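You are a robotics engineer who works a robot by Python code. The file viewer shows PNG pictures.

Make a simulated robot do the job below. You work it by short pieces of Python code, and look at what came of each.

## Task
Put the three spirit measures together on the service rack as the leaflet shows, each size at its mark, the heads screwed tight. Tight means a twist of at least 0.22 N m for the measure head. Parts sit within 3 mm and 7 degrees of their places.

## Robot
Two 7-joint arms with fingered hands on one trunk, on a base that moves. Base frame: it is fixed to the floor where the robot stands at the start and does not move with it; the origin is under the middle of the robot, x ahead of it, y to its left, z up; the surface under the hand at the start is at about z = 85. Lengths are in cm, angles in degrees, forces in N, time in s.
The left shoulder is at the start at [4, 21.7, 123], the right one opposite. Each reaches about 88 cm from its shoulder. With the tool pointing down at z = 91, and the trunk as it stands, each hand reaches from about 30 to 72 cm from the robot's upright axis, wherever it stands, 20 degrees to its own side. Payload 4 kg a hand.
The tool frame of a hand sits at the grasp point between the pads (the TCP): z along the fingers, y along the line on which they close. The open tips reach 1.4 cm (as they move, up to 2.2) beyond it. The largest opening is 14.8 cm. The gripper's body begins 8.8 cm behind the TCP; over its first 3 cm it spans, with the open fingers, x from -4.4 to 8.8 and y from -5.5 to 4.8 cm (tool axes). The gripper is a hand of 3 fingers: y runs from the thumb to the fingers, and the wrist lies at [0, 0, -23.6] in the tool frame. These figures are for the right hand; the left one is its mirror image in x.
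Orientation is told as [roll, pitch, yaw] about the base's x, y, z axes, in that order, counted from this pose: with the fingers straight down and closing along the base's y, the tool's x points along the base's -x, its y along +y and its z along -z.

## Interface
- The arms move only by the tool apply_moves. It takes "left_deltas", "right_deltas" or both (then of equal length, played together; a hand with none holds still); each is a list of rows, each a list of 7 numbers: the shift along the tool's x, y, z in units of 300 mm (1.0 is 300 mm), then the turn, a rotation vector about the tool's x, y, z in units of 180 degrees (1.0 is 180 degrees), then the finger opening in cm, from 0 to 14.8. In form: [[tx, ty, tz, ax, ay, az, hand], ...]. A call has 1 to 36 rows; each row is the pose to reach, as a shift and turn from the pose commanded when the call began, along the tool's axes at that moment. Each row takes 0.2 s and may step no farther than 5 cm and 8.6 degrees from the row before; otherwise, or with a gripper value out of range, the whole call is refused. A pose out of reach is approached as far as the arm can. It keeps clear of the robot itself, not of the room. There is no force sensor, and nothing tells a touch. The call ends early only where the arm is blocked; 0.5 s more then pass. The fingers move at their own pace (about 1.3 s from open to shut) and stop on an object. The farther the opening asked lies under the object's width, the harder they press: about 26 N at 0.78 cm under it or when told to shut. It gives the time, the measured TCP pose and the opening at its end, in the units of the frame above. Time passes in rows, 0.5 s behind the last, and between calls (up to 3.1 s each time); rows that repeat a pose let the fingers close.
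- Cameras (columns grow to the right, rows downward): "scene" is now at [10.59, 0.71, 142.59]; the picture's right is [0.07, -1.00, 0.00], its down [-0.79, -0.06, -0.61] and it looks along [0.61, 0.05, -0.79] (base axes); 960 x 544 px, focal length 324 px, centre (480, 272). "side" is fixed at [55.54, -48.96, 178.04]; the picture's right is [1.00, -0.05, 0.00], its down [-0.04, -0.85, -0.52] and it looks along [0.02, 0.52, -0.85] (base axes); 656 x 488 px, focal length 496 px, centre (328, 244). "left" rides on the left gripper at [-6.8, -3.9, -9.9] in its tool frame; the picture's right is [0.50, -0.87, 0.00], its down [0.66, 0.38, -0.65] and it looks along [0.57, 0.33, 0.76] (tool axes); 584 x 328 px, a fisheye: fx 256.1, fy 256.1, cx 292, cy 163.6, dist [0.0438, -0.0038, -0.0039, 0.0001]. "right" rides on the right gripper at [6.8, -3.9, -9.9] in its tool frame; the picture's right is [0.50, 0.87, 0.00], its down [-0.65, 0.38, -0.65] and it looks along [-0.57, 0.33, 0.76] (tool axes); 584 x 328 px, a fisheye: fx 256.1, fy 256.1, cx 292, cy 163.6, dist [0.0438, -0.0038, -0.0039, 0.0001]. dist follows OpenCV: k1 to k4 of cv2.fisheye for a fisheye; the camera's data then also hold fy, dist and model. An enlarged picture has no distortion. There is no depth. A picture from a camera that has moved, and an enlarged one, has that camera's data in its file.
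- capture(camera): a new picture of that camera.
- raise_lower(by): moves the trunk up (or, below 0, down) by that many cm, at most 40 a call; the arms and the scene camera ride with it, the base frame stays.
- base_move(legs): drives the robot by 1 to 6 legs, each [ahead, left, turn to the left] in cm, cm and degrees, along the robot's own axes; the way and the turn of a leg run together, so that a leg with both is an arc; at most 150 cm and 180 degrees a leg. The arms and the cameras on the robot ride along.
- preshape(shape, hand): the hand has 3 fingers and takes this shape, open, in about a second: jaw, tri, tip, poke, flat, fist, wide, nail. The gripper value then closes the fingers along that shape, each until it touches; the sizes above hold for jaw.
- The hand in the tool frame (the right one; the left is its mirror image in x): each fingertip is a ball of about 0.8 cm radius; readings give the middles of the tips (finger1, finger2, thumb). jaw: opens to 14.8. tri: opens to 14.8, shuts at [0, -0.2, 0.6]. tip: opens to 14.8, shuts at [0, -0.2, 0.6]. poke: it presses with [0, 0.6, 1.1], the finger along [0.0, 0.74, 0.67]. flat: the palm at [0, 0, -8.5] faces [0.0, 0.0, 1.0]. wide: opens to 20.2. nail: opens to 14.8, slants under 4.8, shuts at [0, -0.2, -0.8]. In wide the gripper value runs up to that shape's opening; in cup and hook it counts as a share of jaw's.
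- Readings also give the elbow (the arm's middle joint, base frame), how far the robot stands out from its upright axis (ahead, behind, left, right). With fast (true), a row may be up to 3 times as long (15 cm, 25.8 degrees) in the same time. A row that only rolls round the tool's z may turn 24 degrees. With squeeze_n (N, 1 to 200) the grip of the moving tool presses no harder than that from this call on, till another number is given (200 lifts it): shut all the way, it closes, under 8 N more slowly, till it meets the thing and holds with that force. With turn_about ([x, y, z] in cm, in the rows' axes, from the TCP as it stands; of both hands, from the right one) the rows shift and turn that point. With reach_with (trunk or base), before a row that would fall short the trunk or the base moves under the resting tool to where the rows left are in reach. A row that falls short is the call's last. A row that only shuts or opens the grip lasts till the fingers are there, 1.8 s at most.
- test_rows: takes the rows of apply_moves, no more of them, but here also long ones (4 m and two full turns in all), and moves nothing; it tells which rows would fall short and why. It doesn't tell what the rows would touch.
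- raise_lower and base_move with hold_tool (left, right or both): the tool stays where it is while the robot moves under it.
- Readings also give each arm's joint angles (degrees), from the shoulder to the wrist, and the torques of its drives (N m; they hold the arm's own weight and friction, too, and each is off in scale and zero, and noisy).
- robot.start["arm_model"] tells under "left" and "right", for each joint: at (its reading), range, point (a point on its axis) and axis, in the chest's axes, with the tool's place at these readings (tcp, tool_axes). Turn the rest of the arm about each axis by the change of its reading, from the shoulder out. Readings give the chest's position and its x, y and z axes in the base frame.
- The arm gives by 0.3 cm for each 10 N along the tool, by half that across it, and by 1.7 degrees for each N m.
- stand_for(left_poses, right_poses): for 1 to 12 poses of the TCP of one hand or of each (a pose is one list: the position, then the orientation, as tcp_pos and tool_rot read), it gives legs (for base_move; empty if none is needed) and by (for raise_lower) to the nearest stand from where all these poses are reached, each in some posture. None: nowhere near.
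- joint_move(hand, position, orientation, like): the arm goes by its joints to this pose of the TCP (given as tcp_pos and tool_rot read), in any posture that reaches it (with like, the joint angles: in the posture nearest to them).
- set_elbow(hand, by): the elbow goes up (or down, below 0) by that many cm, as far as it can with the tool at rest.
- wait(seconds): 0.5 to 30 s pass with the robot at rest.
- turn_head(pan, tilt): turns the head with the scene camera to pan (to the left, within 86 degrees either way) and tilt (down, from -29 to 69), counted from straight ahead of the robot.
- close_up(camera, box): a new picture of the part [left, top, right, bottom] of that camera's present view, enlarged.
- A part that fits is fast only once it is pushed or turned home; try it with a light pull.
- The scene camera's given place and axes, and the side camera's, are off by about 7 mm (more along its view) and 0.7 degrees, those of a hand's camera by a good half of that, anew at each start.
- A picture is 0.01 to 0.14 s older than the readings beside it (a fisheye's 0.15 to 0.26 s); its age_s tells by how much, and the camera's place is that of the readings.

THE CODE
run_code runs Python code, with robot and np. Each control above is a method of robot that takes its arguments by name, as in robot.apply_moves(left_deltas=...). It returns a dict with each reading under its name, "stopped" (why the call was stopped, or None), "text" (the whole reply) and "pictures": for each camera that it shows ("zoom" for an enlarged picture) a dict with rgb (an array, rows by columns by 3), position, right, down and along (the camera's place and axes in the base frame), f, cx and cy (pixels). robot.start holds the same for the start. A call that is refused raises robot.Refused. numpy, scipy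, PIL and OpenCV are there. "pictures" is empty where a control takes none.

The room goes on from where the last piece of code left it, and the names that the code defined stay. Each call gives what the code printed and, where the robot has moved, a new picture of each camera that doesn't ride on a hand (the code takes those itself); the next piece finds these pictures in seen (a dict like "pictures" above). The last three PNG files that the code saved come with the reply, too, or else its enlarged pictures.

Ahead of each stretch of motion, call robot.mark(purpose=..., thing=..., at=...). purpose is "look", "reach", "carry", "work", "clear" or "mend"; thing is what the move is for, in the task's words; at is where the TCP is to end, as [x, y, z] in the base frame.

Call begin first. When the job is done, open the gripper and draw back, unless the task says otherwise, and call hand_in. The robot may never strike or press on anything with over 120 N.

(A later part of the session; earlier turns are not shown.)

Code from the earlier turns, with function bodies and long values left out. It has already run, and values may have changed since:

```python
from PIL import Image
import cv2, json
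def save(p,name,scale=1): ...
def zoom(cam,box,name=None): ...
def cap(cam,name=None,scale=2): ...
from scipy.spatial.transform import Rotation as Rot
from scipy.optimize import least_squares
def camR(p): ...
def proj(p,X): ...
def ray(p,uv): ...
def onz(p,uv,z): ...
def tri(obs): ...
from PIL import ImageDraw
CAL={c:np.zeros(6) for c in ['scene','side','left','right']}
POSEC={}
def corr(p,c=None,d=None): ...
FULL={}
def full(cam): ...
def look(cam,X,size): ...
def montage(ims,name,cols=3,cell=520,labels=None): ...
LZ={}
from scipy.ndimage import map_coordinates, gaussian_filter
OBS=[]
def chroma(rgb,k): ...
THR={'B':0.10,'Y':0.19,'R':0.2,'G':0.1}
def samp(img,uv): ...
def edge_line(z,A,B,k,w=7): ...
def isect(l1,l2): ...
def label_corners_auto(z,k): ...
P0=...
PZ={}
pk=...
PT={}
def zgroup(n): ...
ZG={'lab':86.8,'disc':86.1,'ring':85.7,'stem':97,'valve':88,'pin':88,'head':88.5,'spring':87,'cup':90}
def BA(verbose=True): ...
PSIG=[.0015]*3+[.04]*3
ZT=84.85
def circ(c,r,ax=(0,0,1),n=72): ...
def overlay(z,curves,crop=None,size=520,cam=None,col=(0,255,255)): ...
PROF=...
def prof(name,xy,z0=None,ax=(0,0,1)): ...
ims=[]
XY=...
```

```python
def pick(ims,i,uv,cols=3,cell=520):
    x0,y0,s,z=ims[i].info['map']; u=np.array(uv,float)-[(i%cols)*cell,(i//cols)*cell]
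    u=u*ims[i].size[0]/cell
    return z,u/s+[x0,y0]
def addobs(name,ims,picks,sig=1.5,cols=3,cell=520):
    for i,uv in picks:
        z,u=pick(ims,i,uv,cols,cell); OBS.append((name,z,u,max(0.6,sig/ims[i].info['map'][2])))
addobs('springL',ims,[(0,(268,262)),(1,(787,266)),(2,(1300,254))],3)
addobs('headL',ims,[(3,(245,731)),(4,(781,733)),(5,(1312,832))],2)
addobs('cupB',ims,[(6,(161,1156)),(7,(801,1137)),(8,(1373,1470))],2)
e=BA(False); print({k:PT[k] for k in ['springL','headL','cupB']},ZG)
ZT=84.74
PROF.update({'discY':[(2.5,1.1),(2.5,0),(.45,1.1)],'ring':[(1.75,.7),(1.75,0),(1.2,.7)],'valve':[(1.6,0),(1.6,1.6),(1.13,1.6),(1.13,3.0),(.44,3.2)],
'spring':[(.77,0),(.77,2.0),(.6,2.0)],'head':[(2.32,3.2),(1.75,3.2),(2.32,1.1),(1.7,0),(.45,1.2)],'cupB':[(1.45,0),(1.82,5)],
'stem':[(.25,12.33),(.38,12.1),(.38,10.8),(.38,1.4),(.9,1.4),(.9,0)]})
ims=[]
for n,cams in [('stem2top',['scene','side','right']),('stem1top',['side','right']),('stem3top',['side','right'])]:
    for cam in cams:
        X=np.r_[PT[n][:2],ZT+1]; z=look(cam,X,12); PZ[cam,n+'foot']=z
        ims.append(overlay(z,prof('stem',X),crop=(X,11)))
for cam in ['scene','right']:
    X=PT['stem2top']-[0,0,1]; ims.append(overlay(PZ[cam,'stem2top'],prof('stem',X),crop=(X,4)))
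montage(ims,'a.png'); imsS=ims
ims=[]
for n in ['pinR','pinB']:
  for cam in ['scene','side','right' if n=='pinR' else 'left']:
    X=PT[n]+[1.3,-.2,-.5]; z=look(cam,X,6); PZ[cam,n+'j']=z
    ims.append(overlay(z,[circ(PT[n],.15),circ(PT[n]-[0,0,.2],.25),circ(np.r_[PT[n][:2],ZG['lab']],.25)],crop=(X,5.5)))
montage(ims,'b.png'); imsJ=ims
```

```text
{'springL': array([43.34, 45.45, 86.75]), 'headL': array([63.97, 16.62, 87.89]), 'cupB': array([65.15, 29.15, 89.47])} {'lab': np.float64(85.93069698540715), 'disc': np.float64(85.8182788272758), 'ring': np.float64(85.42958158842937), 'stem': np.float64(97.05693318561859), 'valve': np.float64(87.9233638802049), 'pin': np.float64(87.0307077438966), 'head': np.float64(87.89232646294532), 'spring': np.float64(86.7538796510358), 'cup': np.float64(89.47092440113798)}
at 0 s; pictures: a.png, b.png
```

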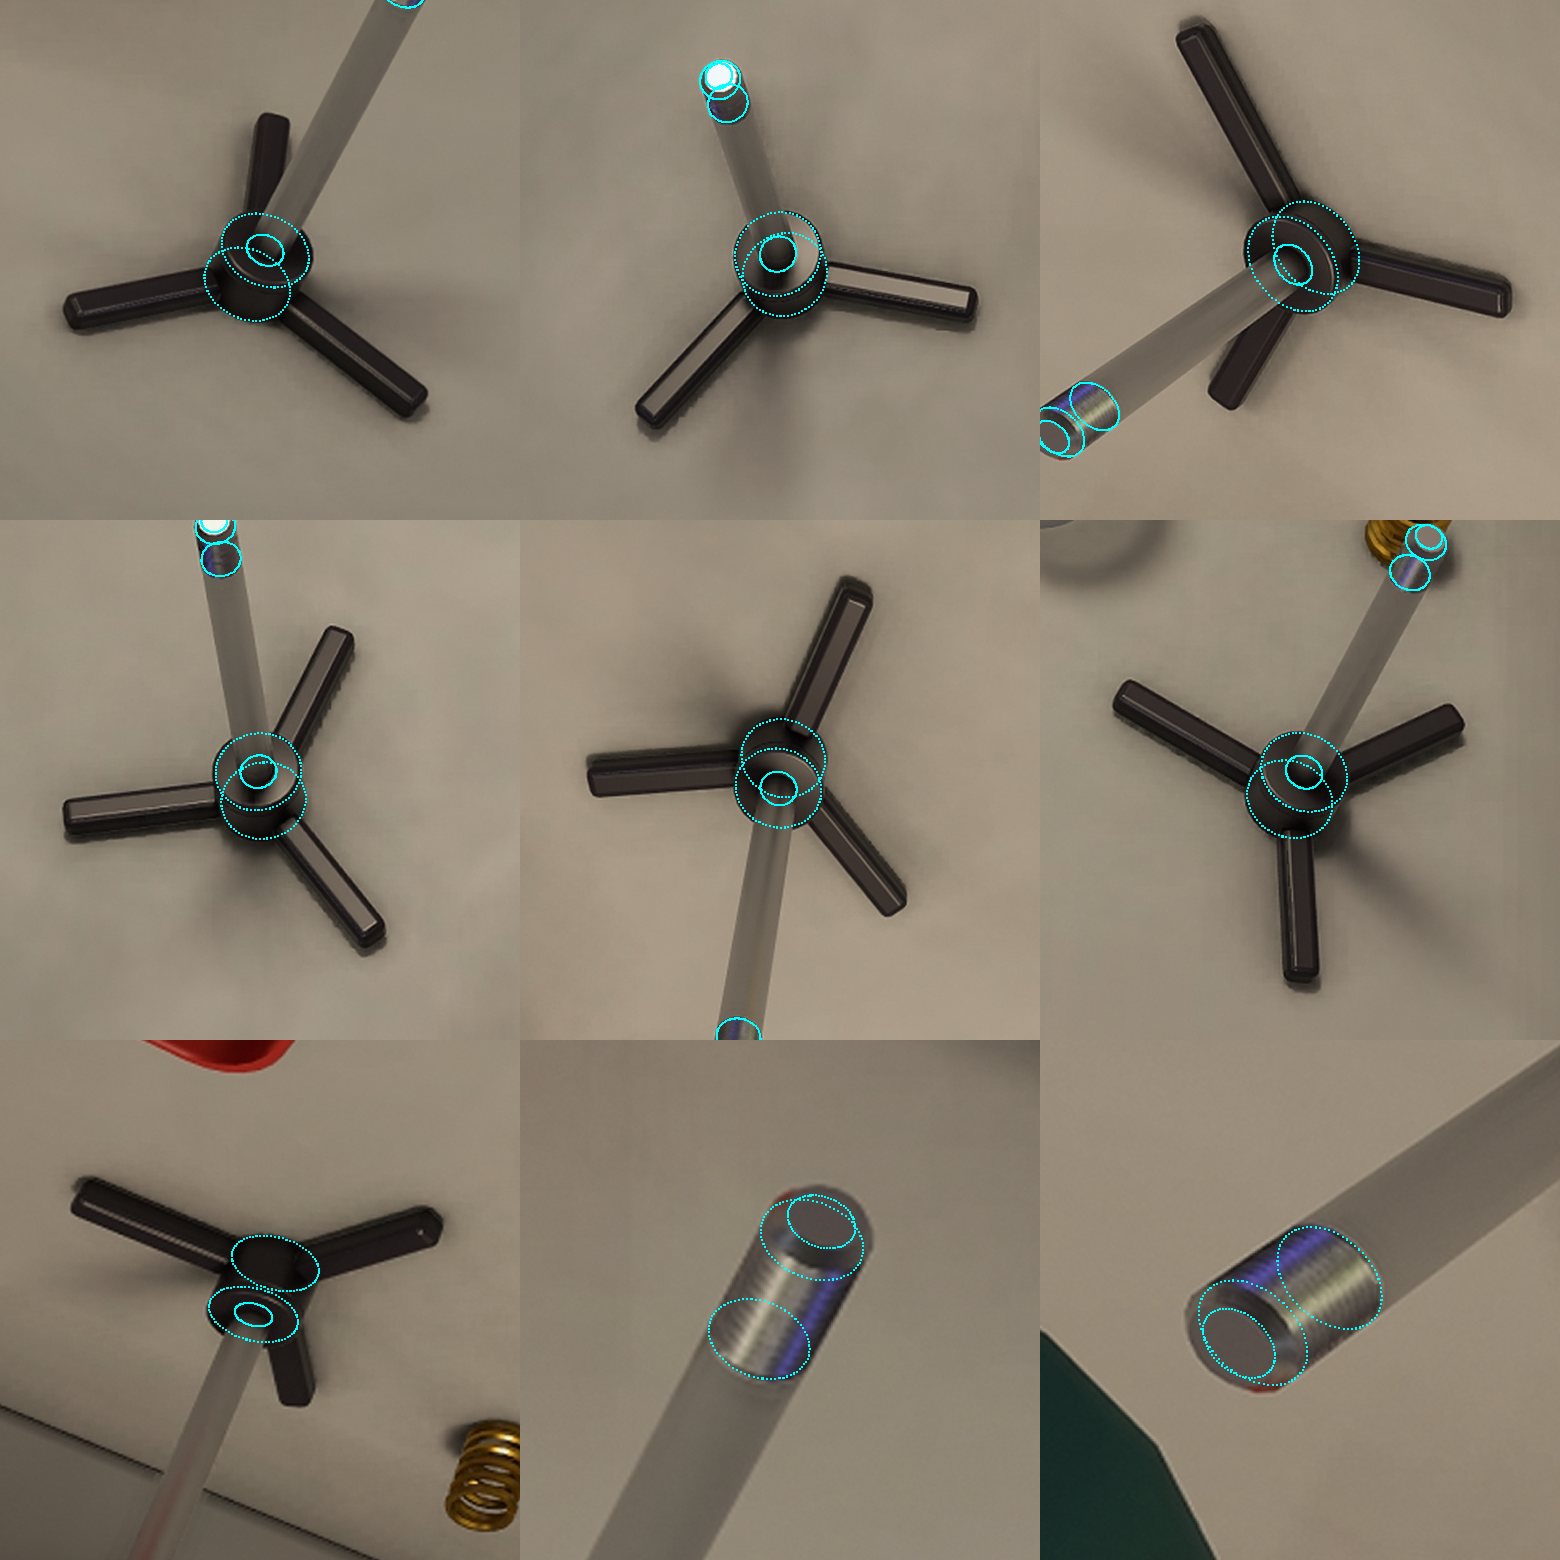

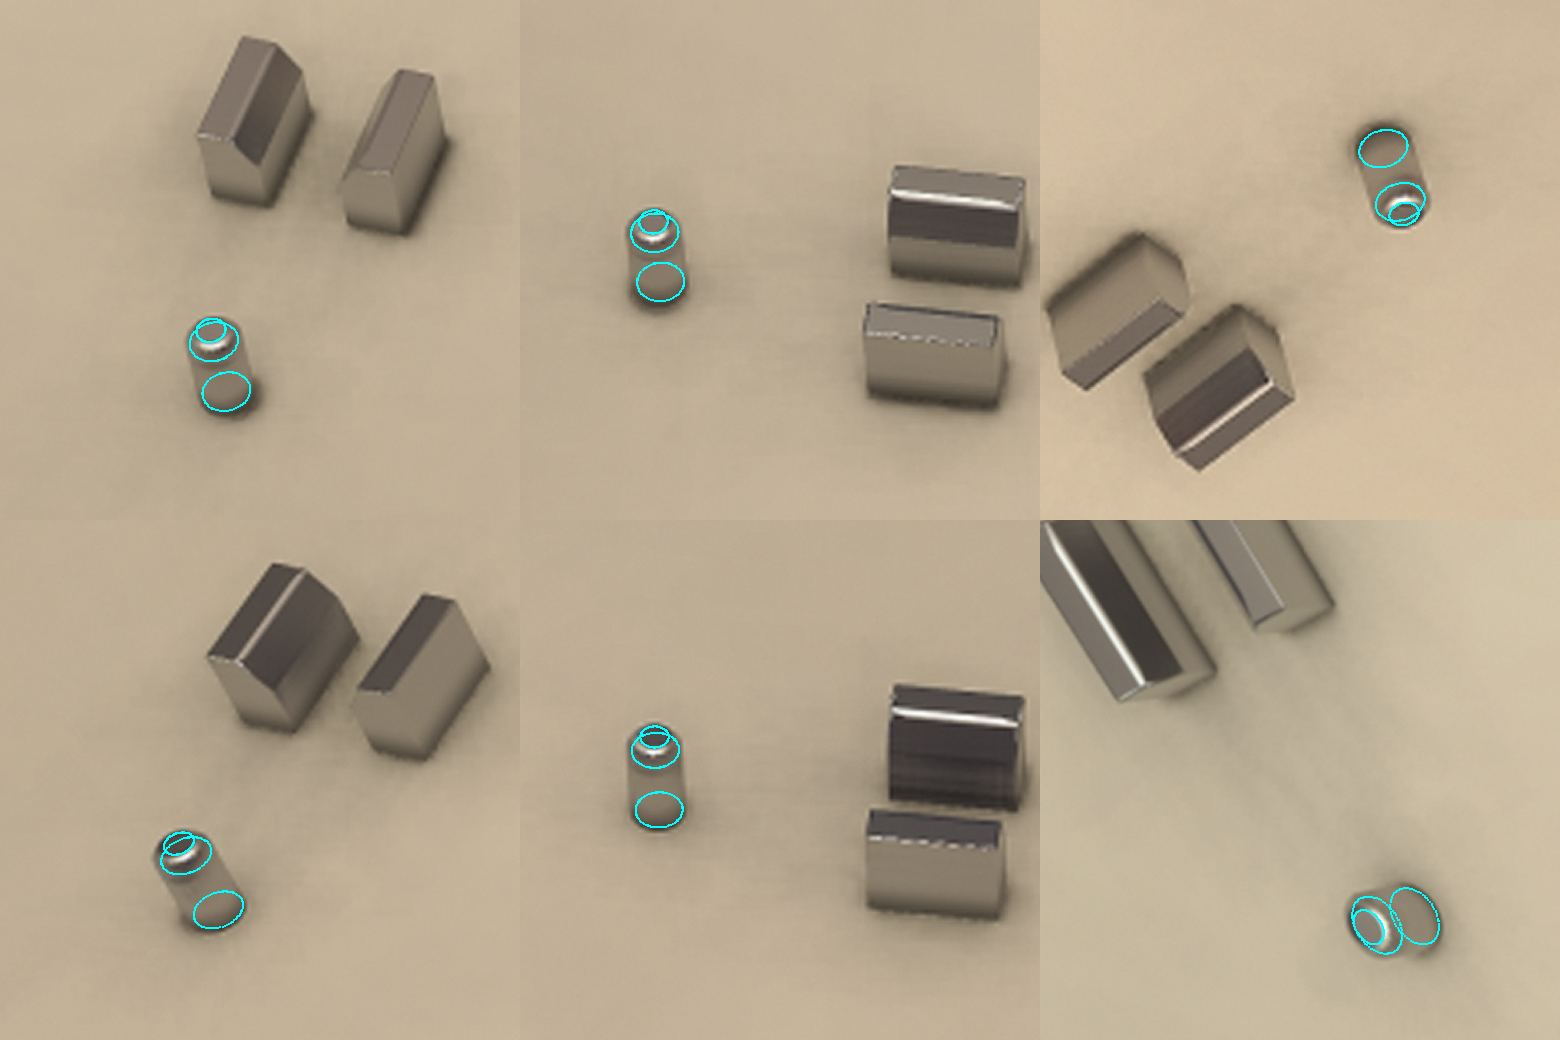

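```python
p=zoom('side',[0,80,260,480]); save(p,'a.png',2)
p=zoom('left',[290,0,584,328]); save(p,'b.png',2)
for nm,pos in [('stem3',[83.4,-9.1,94]),('springB',[86.3,-3.4,86.3]),('cupR',[82.7,-31.5,88]),('valveB',[72.1,-28,87]),('pinB',[53.7,37.6,96]),('ringR',[34.4,-25.7,86])]:
    r=robot.stand_for(right_poses=[pos+[0,0,0]]); print(nm,r['text'])
r=robot.stand_for(right_poses=[[83.4,-9.1,94,0,0,0],[86.3,-3.4,86.3,0,0,0],[82.7,-31.5,88,0,0,0],[53.7,37.6,96,0,0,0],[34.4,-25.7,86,0,0,0]]); print(r['text'])
r=robot.stand_for(right_poses=[[83.4,-9.1,94,0,0,0],[86.3,-3.4,86.3,0,0,0],[82.7,-31.5,88,0,0,0],[51.8,26.8,96,0,0,0],[34.4,-25.7,86,0,0,0]]); print(r['text'])
```

```text
stem3 legs: [[15.0, 7.5, 0.0], [0.0, 0.0, 60.0]]
by: -20.0
springB legs: [[15.0, 7.5, 0.0], [0.0, 0.0, 60.0]]
by: -20.0
cupR legs: [[7.5, -7.5, 0.0], [0.0, 0.0, 60.0]]
by: -10.0
valveB legs: [[7.5, 0.0, 0.0], [0.0, 0.0, 30.0]]
by: -10.0
pinB legs: [[7.5, 30.0, 0.0]]
by: 0.0
ringR legs: []
by: 0.0
legs: [[15.0, 0.0, 0.0], [0.0, 0.0, 90.0]]
by: -20.0
legs: [[15.0, 0.0, 0.0], [0.0, 0.0, 90.0]]
by: -20.0
at 0 s; pictures: scene, side, a.png, b.png
```

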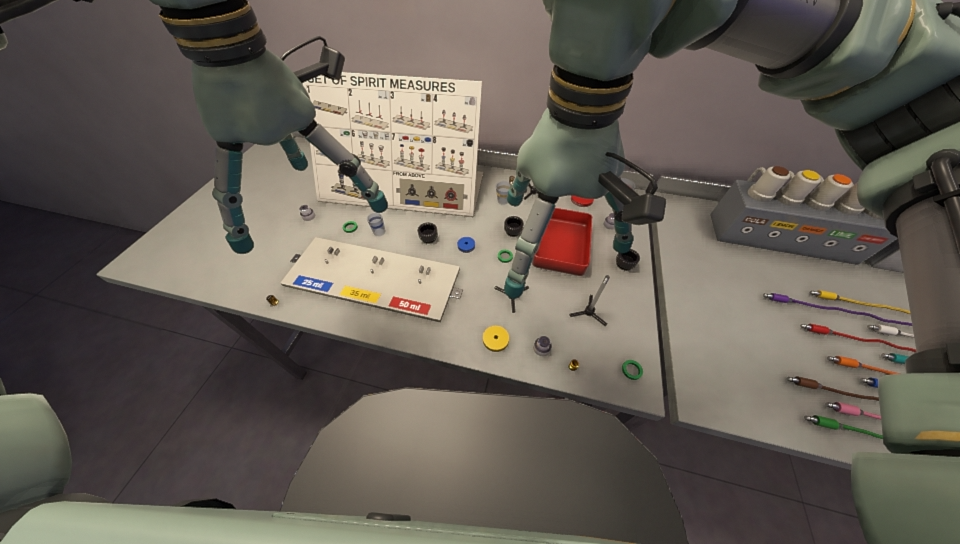

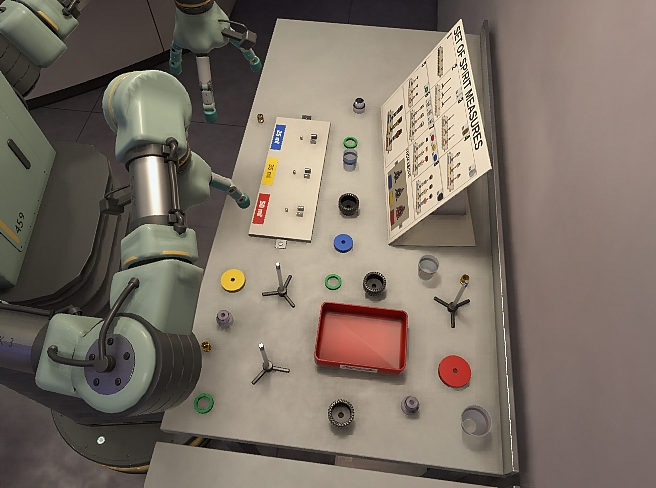

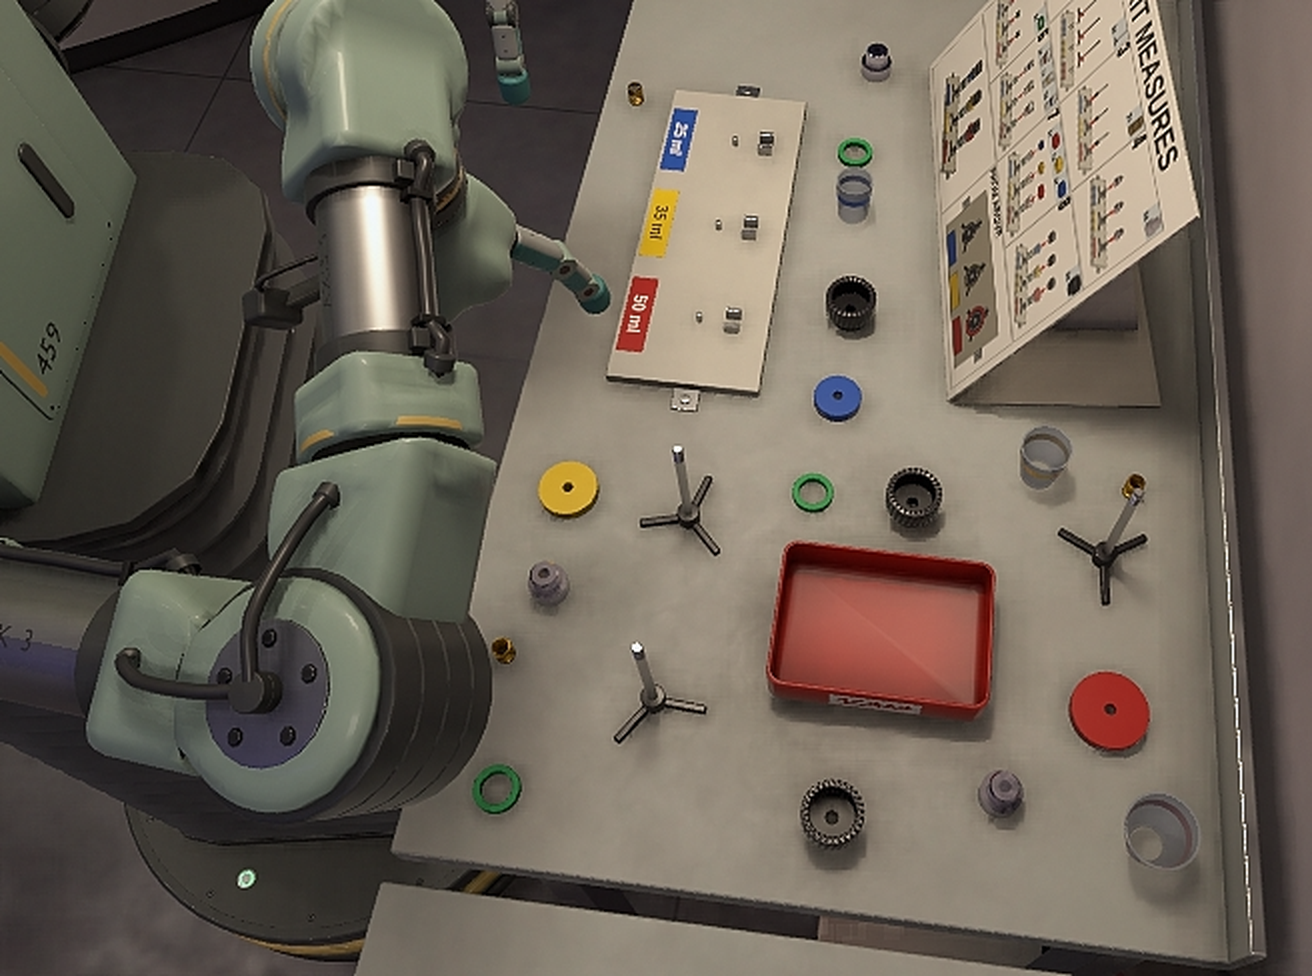

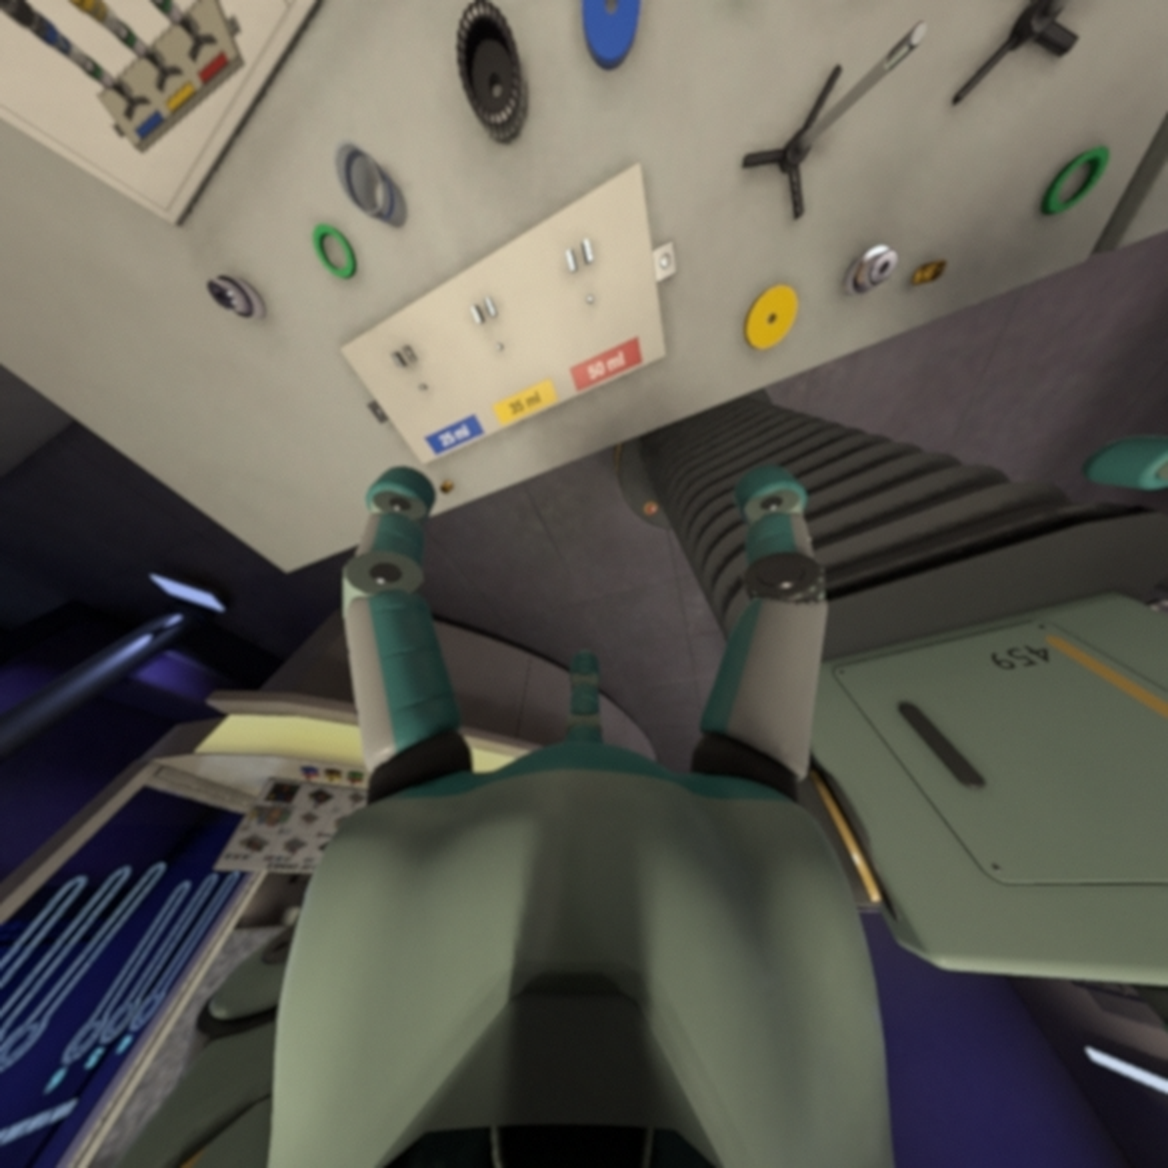

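```python
sc=corr(FULL['scene',0]); sd=corr(FULL['side',0]); lc=corr(FULL['left',0])
outl=[(283,505),(300,465),(320,430),(355,402),(400,389),(480,393),(560,399),(620,420),(660,470),(685,530)]
zs=zoom('side',[0,120,200,330]); zs['cam']='side'; zs['state']=0
zl=zoom('left',[290,0,584,328]); zl['cam']='left'; zl['state']=0
ims=[]
for z in (95,100,105):
    W=np.array([onz(sc,u,z) for u in outl]); print(z,W[:,:2].round(1).tolist())
    Wd=np.concatenate([np.linspace(W[i],W[i+1],12) for i in range(len(W)-1)])
    ims.append(overlay(zs,[Wd],size=600)); 
for z in (95,100,105):
    W=np.array([onz(sc,u,z) for u in outl]); Wd=np.concatenate([np.linspace(W[i],W[i+1],12) for i in range(len(W)-1)])
    ims.append(overlay(zl,[Wd],size=600))
montage(ims,'a.png',cell=600)
for nm,u in [('tabFL',(276,19)),('tabFR',(160,430)),('tabBR',(505,470)),('tab2FL',(156,442))]: print(nm,onz(sd,u,ZT))
print('leaf top R',tri([(sc,(482,81)),(sd,(493,168))]),'top L',tri([(sc,(303,72)),(sd,(461,19))]))
print('leaf bot R',tri([(sc,(474,216)),(sd,(388,245))]),'bot L',tri([(sc,(318,201)),(sd,(382,98))]))
print('tray',[onz(sd,u,ZT+3.5) for u in [(322,303),(408,311),(405,371),(315,360)]], tri([(sc,(590,264)),(sd,(316,359))]))
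```

```text
95 [[10.4, 23.6], [14.6, 23.3], [18.7, 22.3], [22.6, 18.7], [24.9, 12.8], [25.2, 1.2], [25.3, -10.1], [23.1, -18.1], [17.5, -22.1], [11.7, -23.4]]
100 [[10.5, 21.1], [14.2, 20.8], [17.9, 19.9], [21.4, 16.8], [23.4, 11.5], [23.7, 1.1], [23.8, -9.1], [21.8, -16.2], [16.8, -19.7], [11.6, -20.9]]
105 [[10.5, 18.7], [13.8, 18.4], [17.1, 17.6], [20.2, 14.8], [22.0, 10.1], [22.2, 1.0], [22.2, -8.0], [20.5, -14.3], [16.1, -17.4], [11.5, -18.4]]
tabFL [47.   88.1  84.74]
tabFR [ 26.87 -29.93  84.74]
tabBR [ 87.11 -39.45  84.74]
tab2FL [ 26.42 -31.93  84.74]
leaf top R (array([ 87.46,   5.61, 111.12]), [0.040369968061625135, 0.04036996806162148]) top L (array([ 89.82,  47.43, 110.88]), [0.2267701220992993, 0.22677012209930875])
leaf bot R (array([71.92,  6.3 , 85.39]), [0.026406693117150618, 0.026406693117143012]) bot L (array([74.79, 49.01, 86.26]), [1.3155478233110072, 1.3155478233110176])
tray [array([56.89, -8.12, 88.24]), array([ 73.64, -10.64,  88.24]), array([ 71.51, -22.45,  88.24]), array([ 55.1 , -19.58,  88.24])] (array([ 55.28, -19.72,  89.16]), [0.02131586114963612, 0.021315861149638883])
at 0 s; pictures: a.png
```

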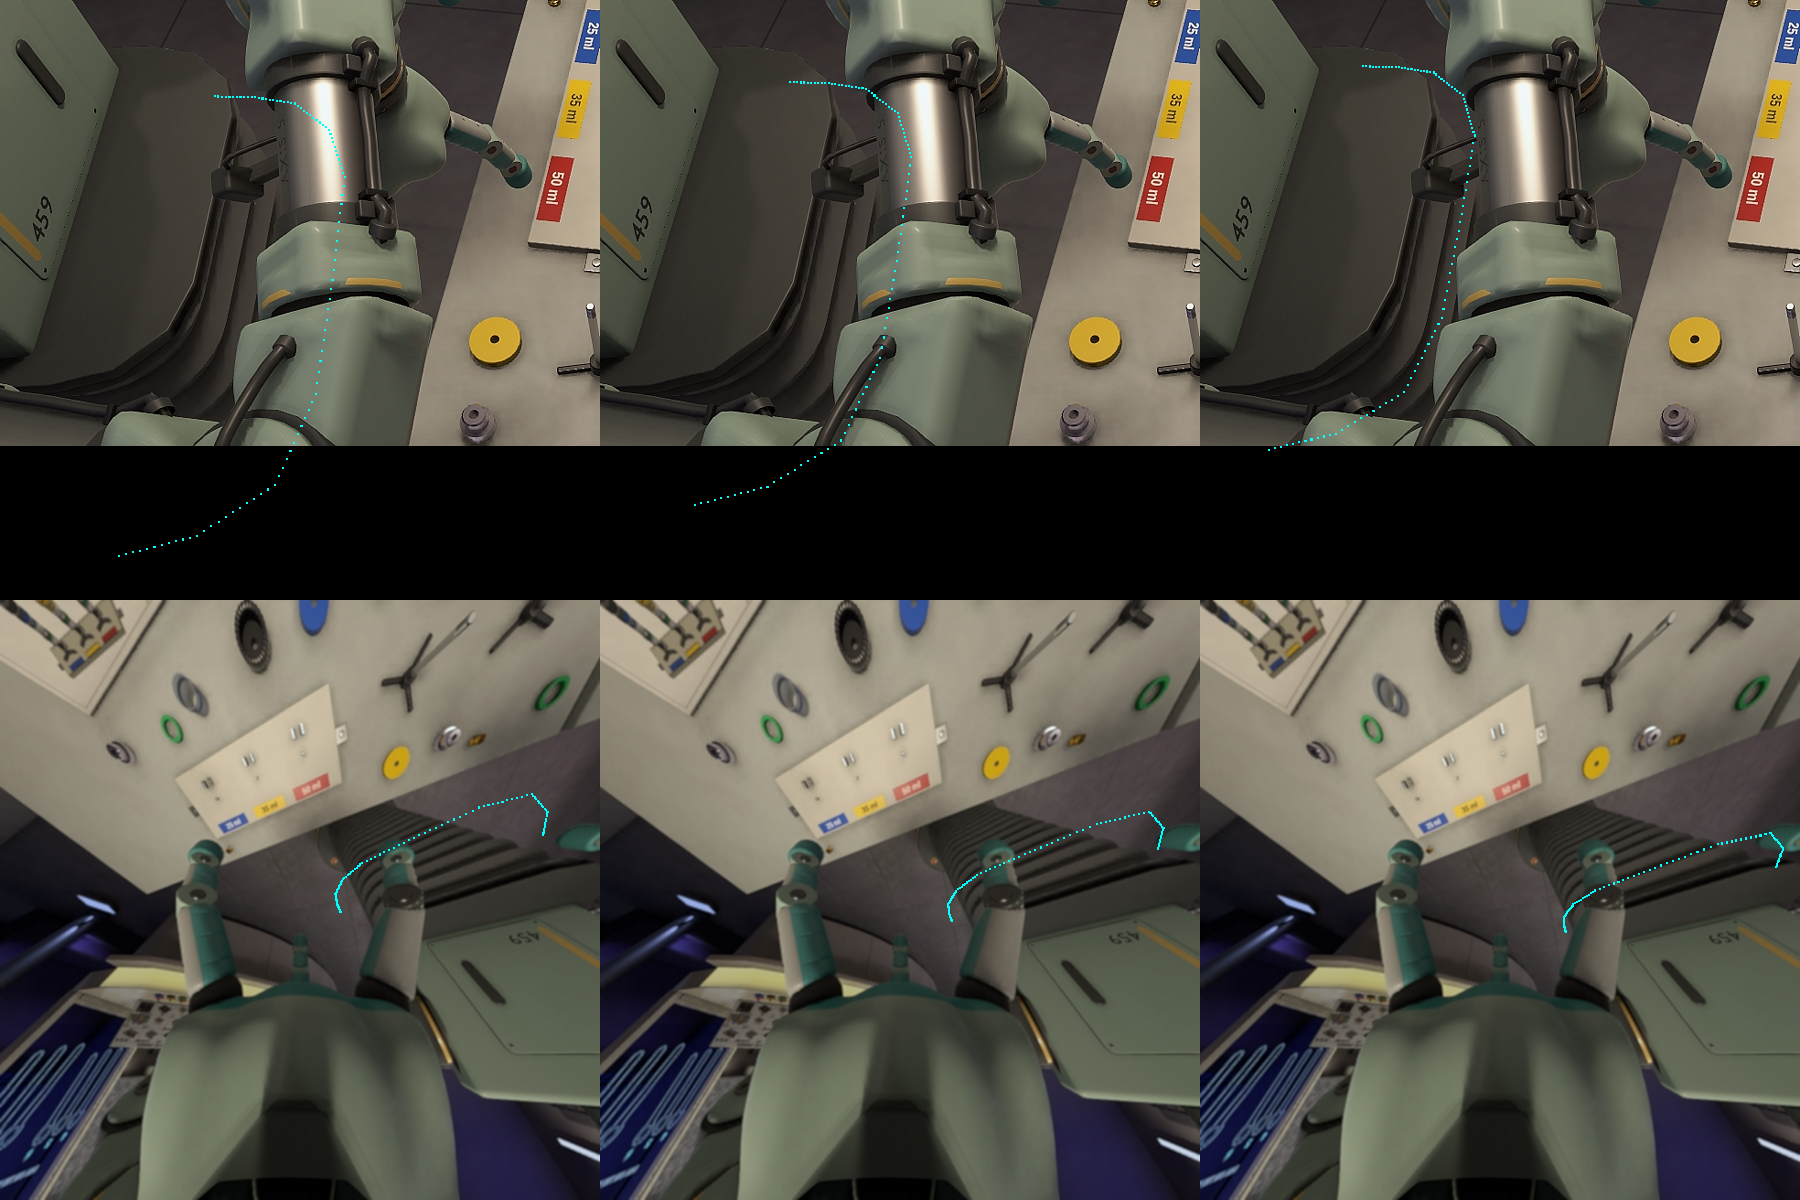

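```python
nv=np.array([0.9858,-0.168,0]); tv=np.array([0.168,0.9858,0])
def nt(X): return np.array([X[0]*nv[0]+X[1]*nv[1],X[0]*tv[0]+X[1]*tv[1]])
p=zoom('scene',[0,100,320,300]); save(p,'a.png',1.3); p['cam']='scene';p['state']=0; zw=p
p=zoom('side',[440,330,600,488]); save(p,'b.png',1.6); p['cam']='side';p['state']=0; zw2=p
for u in [(0,212),(100,222),(150,232)]: print(nt(onz(sc,u,0)))
for u in [(30,108),(100,85),(140,68)]: X=onz(sd,u,0); print('juke',X)
for u in [(160,190),(220,215),(270,240),(320,265),(350,300)]: X=onz(lc,u,0); print('juke L',X)
AM=robot.start['arm_model']
def FK(h,q):
    m=AM[h]; R=np.eye(3); t=np.zeros(3); P=[]; A=[]
    for i in range(7):
        a=np.array(m['axis'][i]); a=a/np.linalg.norm(a); p=np.array(m['point'][i])
        P.append(R@p+t); A.append(R@a)
        Ri=Rot.from_rotvec(a*np.radians(q[i]-m['at'][i])).as_matrix()
        t=R@(p-Ri@p)+t; R=R@Ri
    return R@np.array(m['tcp'])+t, R@np.array(m['tool_axes']).T, np.array(P), np.array(A)
for e in [2,10,20,30,40,60,90,120,144]:
    q=list(AM['right']['at']); q[3]=e; _,_,P,A=FK('right',q); print(e,np.linalg.norm(P[5]-P[1]))
```

```text
[ 87.56 337.96]
[ 95.92 267.57]
[ 96.44 230.13]
juke [-84.32 145.99   0.  ]
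juke [-52.36 161.31   0.  ]
juke [-33.51 173.64   0.  ]
juke L [-20.18 179.78   0.  ]
juke L [-67.73 154.97   0.  ]
juke L [-119.23  138.79    0.  ]
juke L [-189.23  120.79    0.  ]
juke L [-324.09  134.08    0.  ]
2 64.398699278919
10 64.58747936625602
20 64.38905338825695
30 63.70962782968077
40 62.554667341238236
60 58.859250698786894
90 50.10685889393395
120 38.12245195627763
144 26.911283550867516
at 0 s; pictures: a.png, b.png
```

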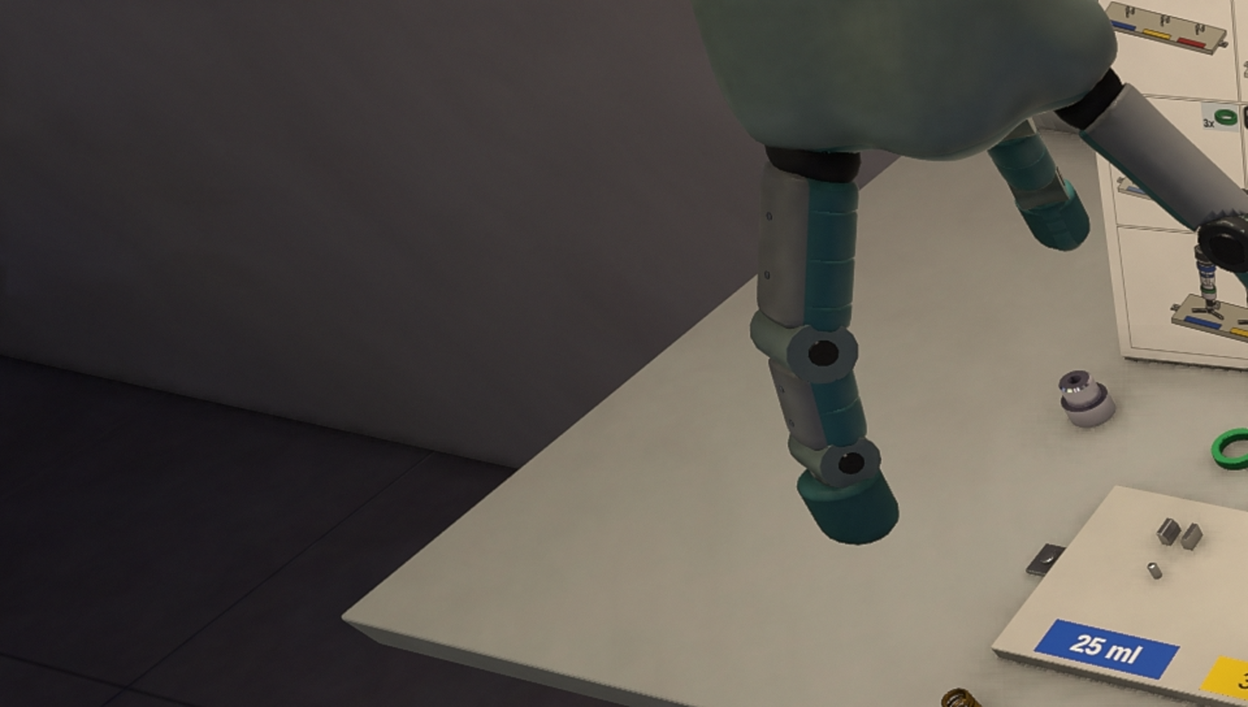

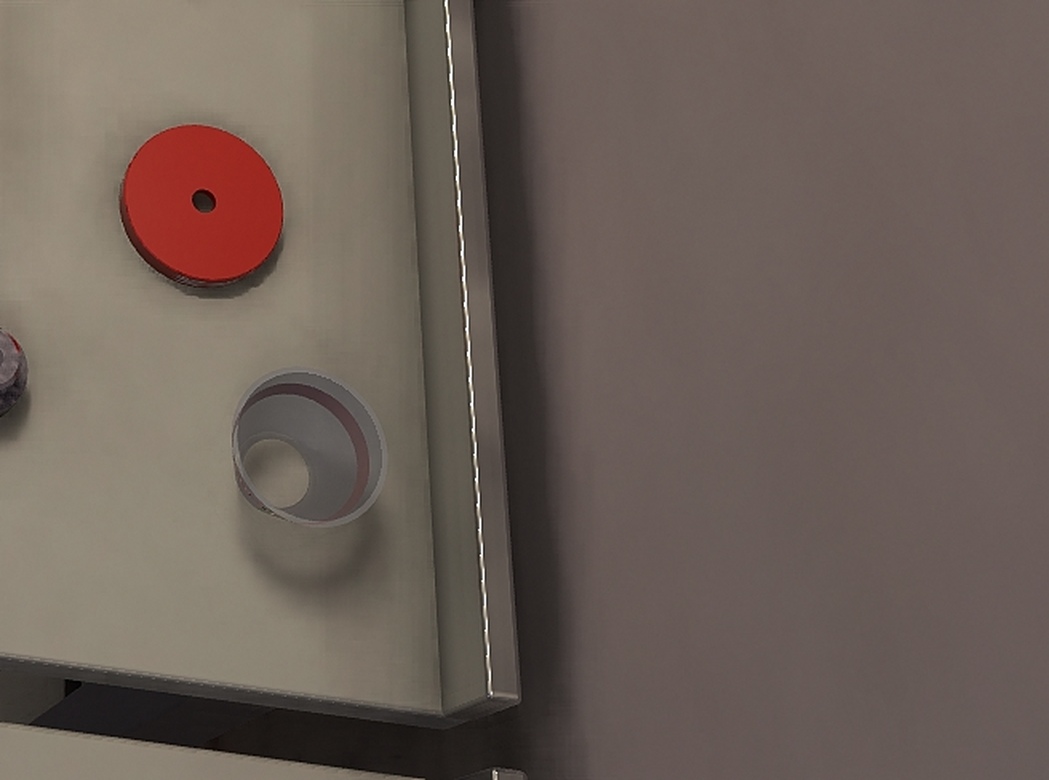

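```python
for u in [(2,357),(260,411),(515,467)]: print('wall',nt(onz(corr(zw),np.array(u)/1.3,0)))
c2=corr(zw2); B=onz(c2,np.array((443,714))/1.6,ZT); print('rim foot',B,nt(B))
for h in [3,4,5,6]: print(h,nt(onz(c2,np.array((490,696))/1.6,ZT+h)),nt(onz(c2,np.array((520,698))/1.6,ZT+h)))
ims=[]; todo=[('spring','springF',(34.2,-15.2),['scene','side']),('spring','springB',(86.3,-3.4),['side','right']),('cupY','cupY',(79,-.8),['scene','side','right']),('cupR','cupR',(82.7,-31.5),['side']),('head','headM',(68,-3.5),['side','right']),('head','headR',(59.5,-29),['side','scene'])]
PROF['cupB']=[(1.45,0),(1.82,4.73)];PROF['cupY']=[(1.45,0),(2.2,4.73)];PROF['cupR']=[(1.45,0),(2.7,4.73)]
for kind,n,xy,cams in todo:
    for cam in cams:
        X=np.r_[xy,ZT+2]; PZ[cam,n]=look(cam,X,9)
        ims.append(overlay(PZ[cam,n],prof(kind,X),crop=(X,8 if kind!='spring' else 5)))
montage(ims,'a.png',cols=4,cell=450); imsP=ims
```

```text
wall [ 95.65 349.37]
wall [ 95.97 288.58]
wall [ 95.74 232.62]
rim foot [ 86.68 -40.13  84.74] [ 92.19 -25.  ]
3 [ 92.88 -24.69] [ 93.88 -24.64]
4 [ 92.55 -24.85] [ 93.54 -24.79]
5 [ 92.22 -25.01] [ 93.2  -24.95]
6 [ 91.89 -25.16] [ 92.86 -25.11]
at 0 s; pictures: a.png
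```

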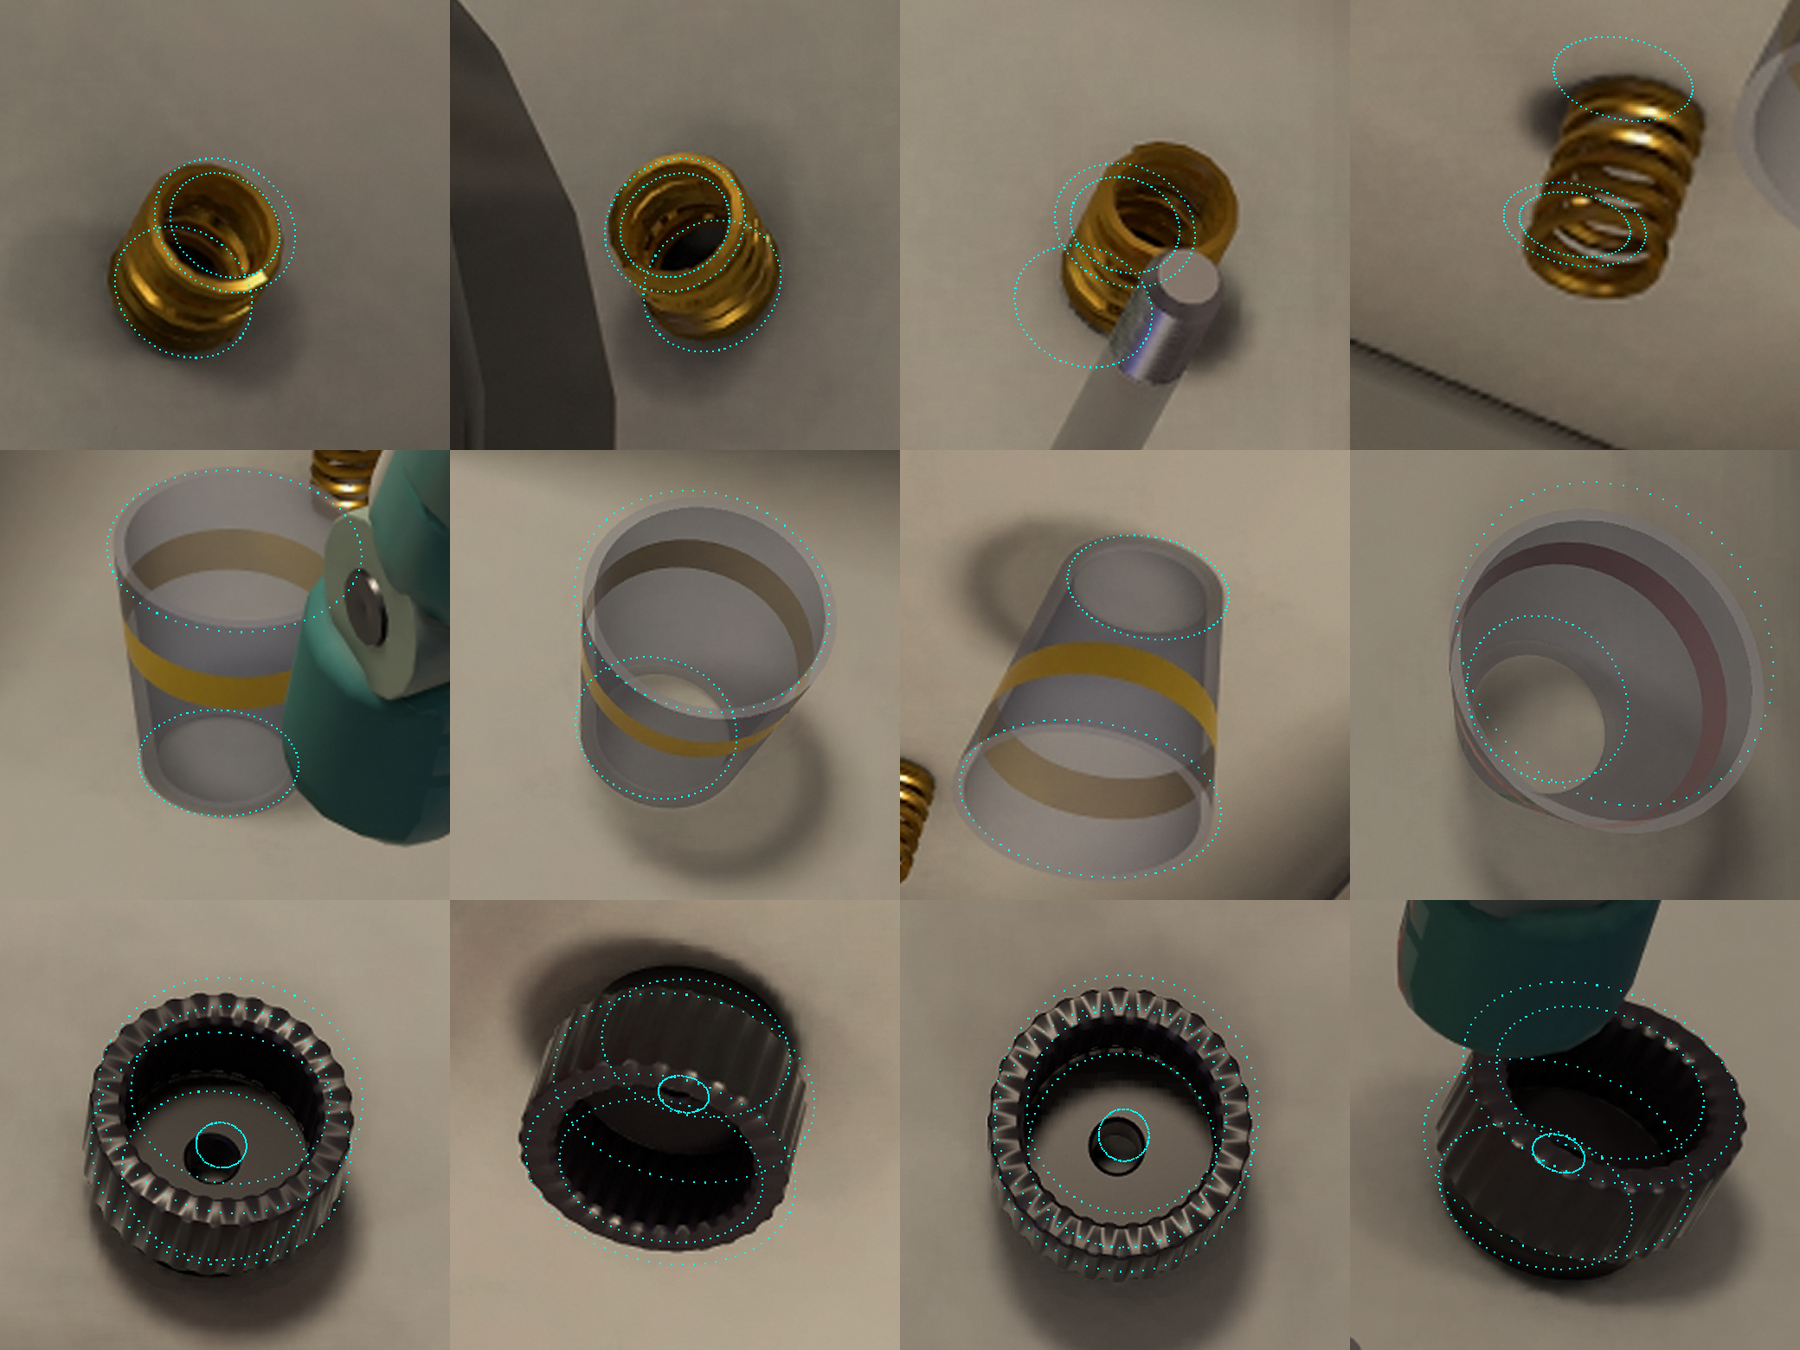

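```python
kw=dict(cols=4,cell=450)
addobs('springF',imsP,[(0,(217,227)),(1,(677,220))],3,**kw)
addobs('springB',imsP,[(2,(1173,204)),(3,(1596,256))],3,**kw)
addobs('cupY',imsP,[(5,(709,608)),(6,(1084,800))],2,**kw)
addobs('cupR',imsP,[(7,(1608,668))],2,**kw)
addobs('headM',imsP,[(8,(222,1107)),(9,(659,1158))],2,**kw)
addobs('headR',imsP,[(10,(1121,1120)),(11,(1606,1100))],3,**kw)
e=BA(False)
for k in sorted(PT):
    if not k.startswith('lab'): print(k,PT[k],nt(PT[k]))
# legs
legs={'stem1top':[(3,(70,814)),(3,(341,634)),(3,(372,930)),(4,(592,781)),(4,(855,597)),(4,(895,905))],
'stem2top':[(1,(968,299)),(1,(649,410)),(2,(1189,38)),(2,(1503,301)),(0,(70,306)),(0,(416,397))],
'stem3top':[(5,(1127,692)),(5,(1455,714)),(5,(1302,967))]}
LEG={}
for n,L in legs.items():
    a=[]
    for i,uv in L:
        z,u=pick(imsS,i,uv); X=onz(corr(z),u,ZT+0.7)-PT[n]; a.append(np.degrees(np.arctan2(X[1],X[0]))%120); print(n,round(a[-1],1),round(np.hypot(X[0],X[1]),2))
    LEG[n]=np.mean(a)
print(LEG)
d=PT['labB11']-PT['labR10']; RACK=np.degrees(np.arctan2(d[1],d[0]))-90; print('rack',RACK)
```

```text
cupB [65.22 29.16 89.47] [59.39 39.7 ]
cupR [ 82.58 -31.94  89.47] [ 86.78 -17.61]
cupY [79.17 -0.92 89.47] [78.2  12.39]
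discB [62.25  7.26 85.85] [60.15 17.61]
discR [ 81.45 -22.13  85.85] [84.01 -8.13]
discY [38.62 -0.85 85.85] [38.21  5.65]
headL [64.07 16.64 87.84] [60.36 27.17]
headM [67.9  -3.67 87.84] [67.55  7.78]
headR [ 59.4  -29.17  87.84] [ 63.46 -18.77]
pinB [53.77 37.62 87.02] [46.69 46.12]
pinR [49.99 15.94 87.02] [46.61 24.11]
pinY [51.89 26.78 87.02] [46.65 35.12]
ringL [65.96 36.65 85.45] [58.87 47.21]
ringM [59.52 -2.02 85.45] [59.01  8.01]
ringR [ 34.5  -25.77  85.45] [ 38.33 -19.6 ]
springB [87.   -3.06 86.67] [86.28 11.6 ]
springF [ 34.26 -15.16  86.67] [36.32 -9.18]
springL [43.39 45.48 86.67] [35.14 52.13]
stem1top [48.91 -3.86 97.1 ] [48.87  4.41]
stem2top [ 46.12 -19.5   97.1 ] [ 48.74 -11.48]
stem3top [83.42 -9.12 97.1 ] [83.76  5.02]
valveB [ 72.15 -28.01  87.93] [ 75.83 -15.49]
valveF [37.48 -9.64 87.93] [38.57 -3.21]
valveL [69.06 48.53 87.93] [59.93 59.44]
stem1top 66.3 4.04
stem1top 63.8 3.98
stem1top 64.3 4.13
stem1top 63.1 4.06
stem1top 66.0 4.15
stem1top 66.5 3.95
stem2top 106.8 4.07
stem2top 107.7 4.01
stem2top 106.8 4.06
stem2top 107.8 4.1
stem2top 106.9 4.2
stem2top 105.9 4.06
stem3top 23.8 3.99
stem3top 22.2 4.01
stem3top 21.6 4.09
{'stem1top': np.float64(65.01553920899406), 'stem2top': np.float64(106.96376412411712), 'stem3top': np.float64(22.52778400891458)}
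rack -9.872803433380469
at 0 s; pictures: none, as the robot has not moved
```

```python
R0T=np.diag([-1.,1,-1])
def RT(rpy): return Rot.from_euler('xyz',rpy,degrees=True).as_matrix()@R0T
def pose(r,h): return np.array(r[h+'_tcp_pos'],float),RT(r[h+'_tool_rot'])
def tipsW(r,h):
    p,R=pose(r,h); return p+np.array(r[h+'_fingertips'])@R.T
def ballc(z,c,r):
    p=corr(z); return circ(c,r,ax=c-p['position'],n=40)
ims=[]
for cam,h,i in [('scene','left',0),('scene','left',2),('scene','right',0),('side','left',2),('side','left',1),('side','right',1),('right','right',0),('right','right',2),('left','left',0)]:
    c=tipsW(robot.start,h)[i]; z=look(cam,c+[0,0,1],7)
    ims.append(overlay(z,[ballc(z,c,.8),np.linspace(c,c+[0,0,3],16)],crop=(c+[0,0,1],6.5)))
montage(ims,'a.png')
```

```text
at 0 s; pictures: a.png
```

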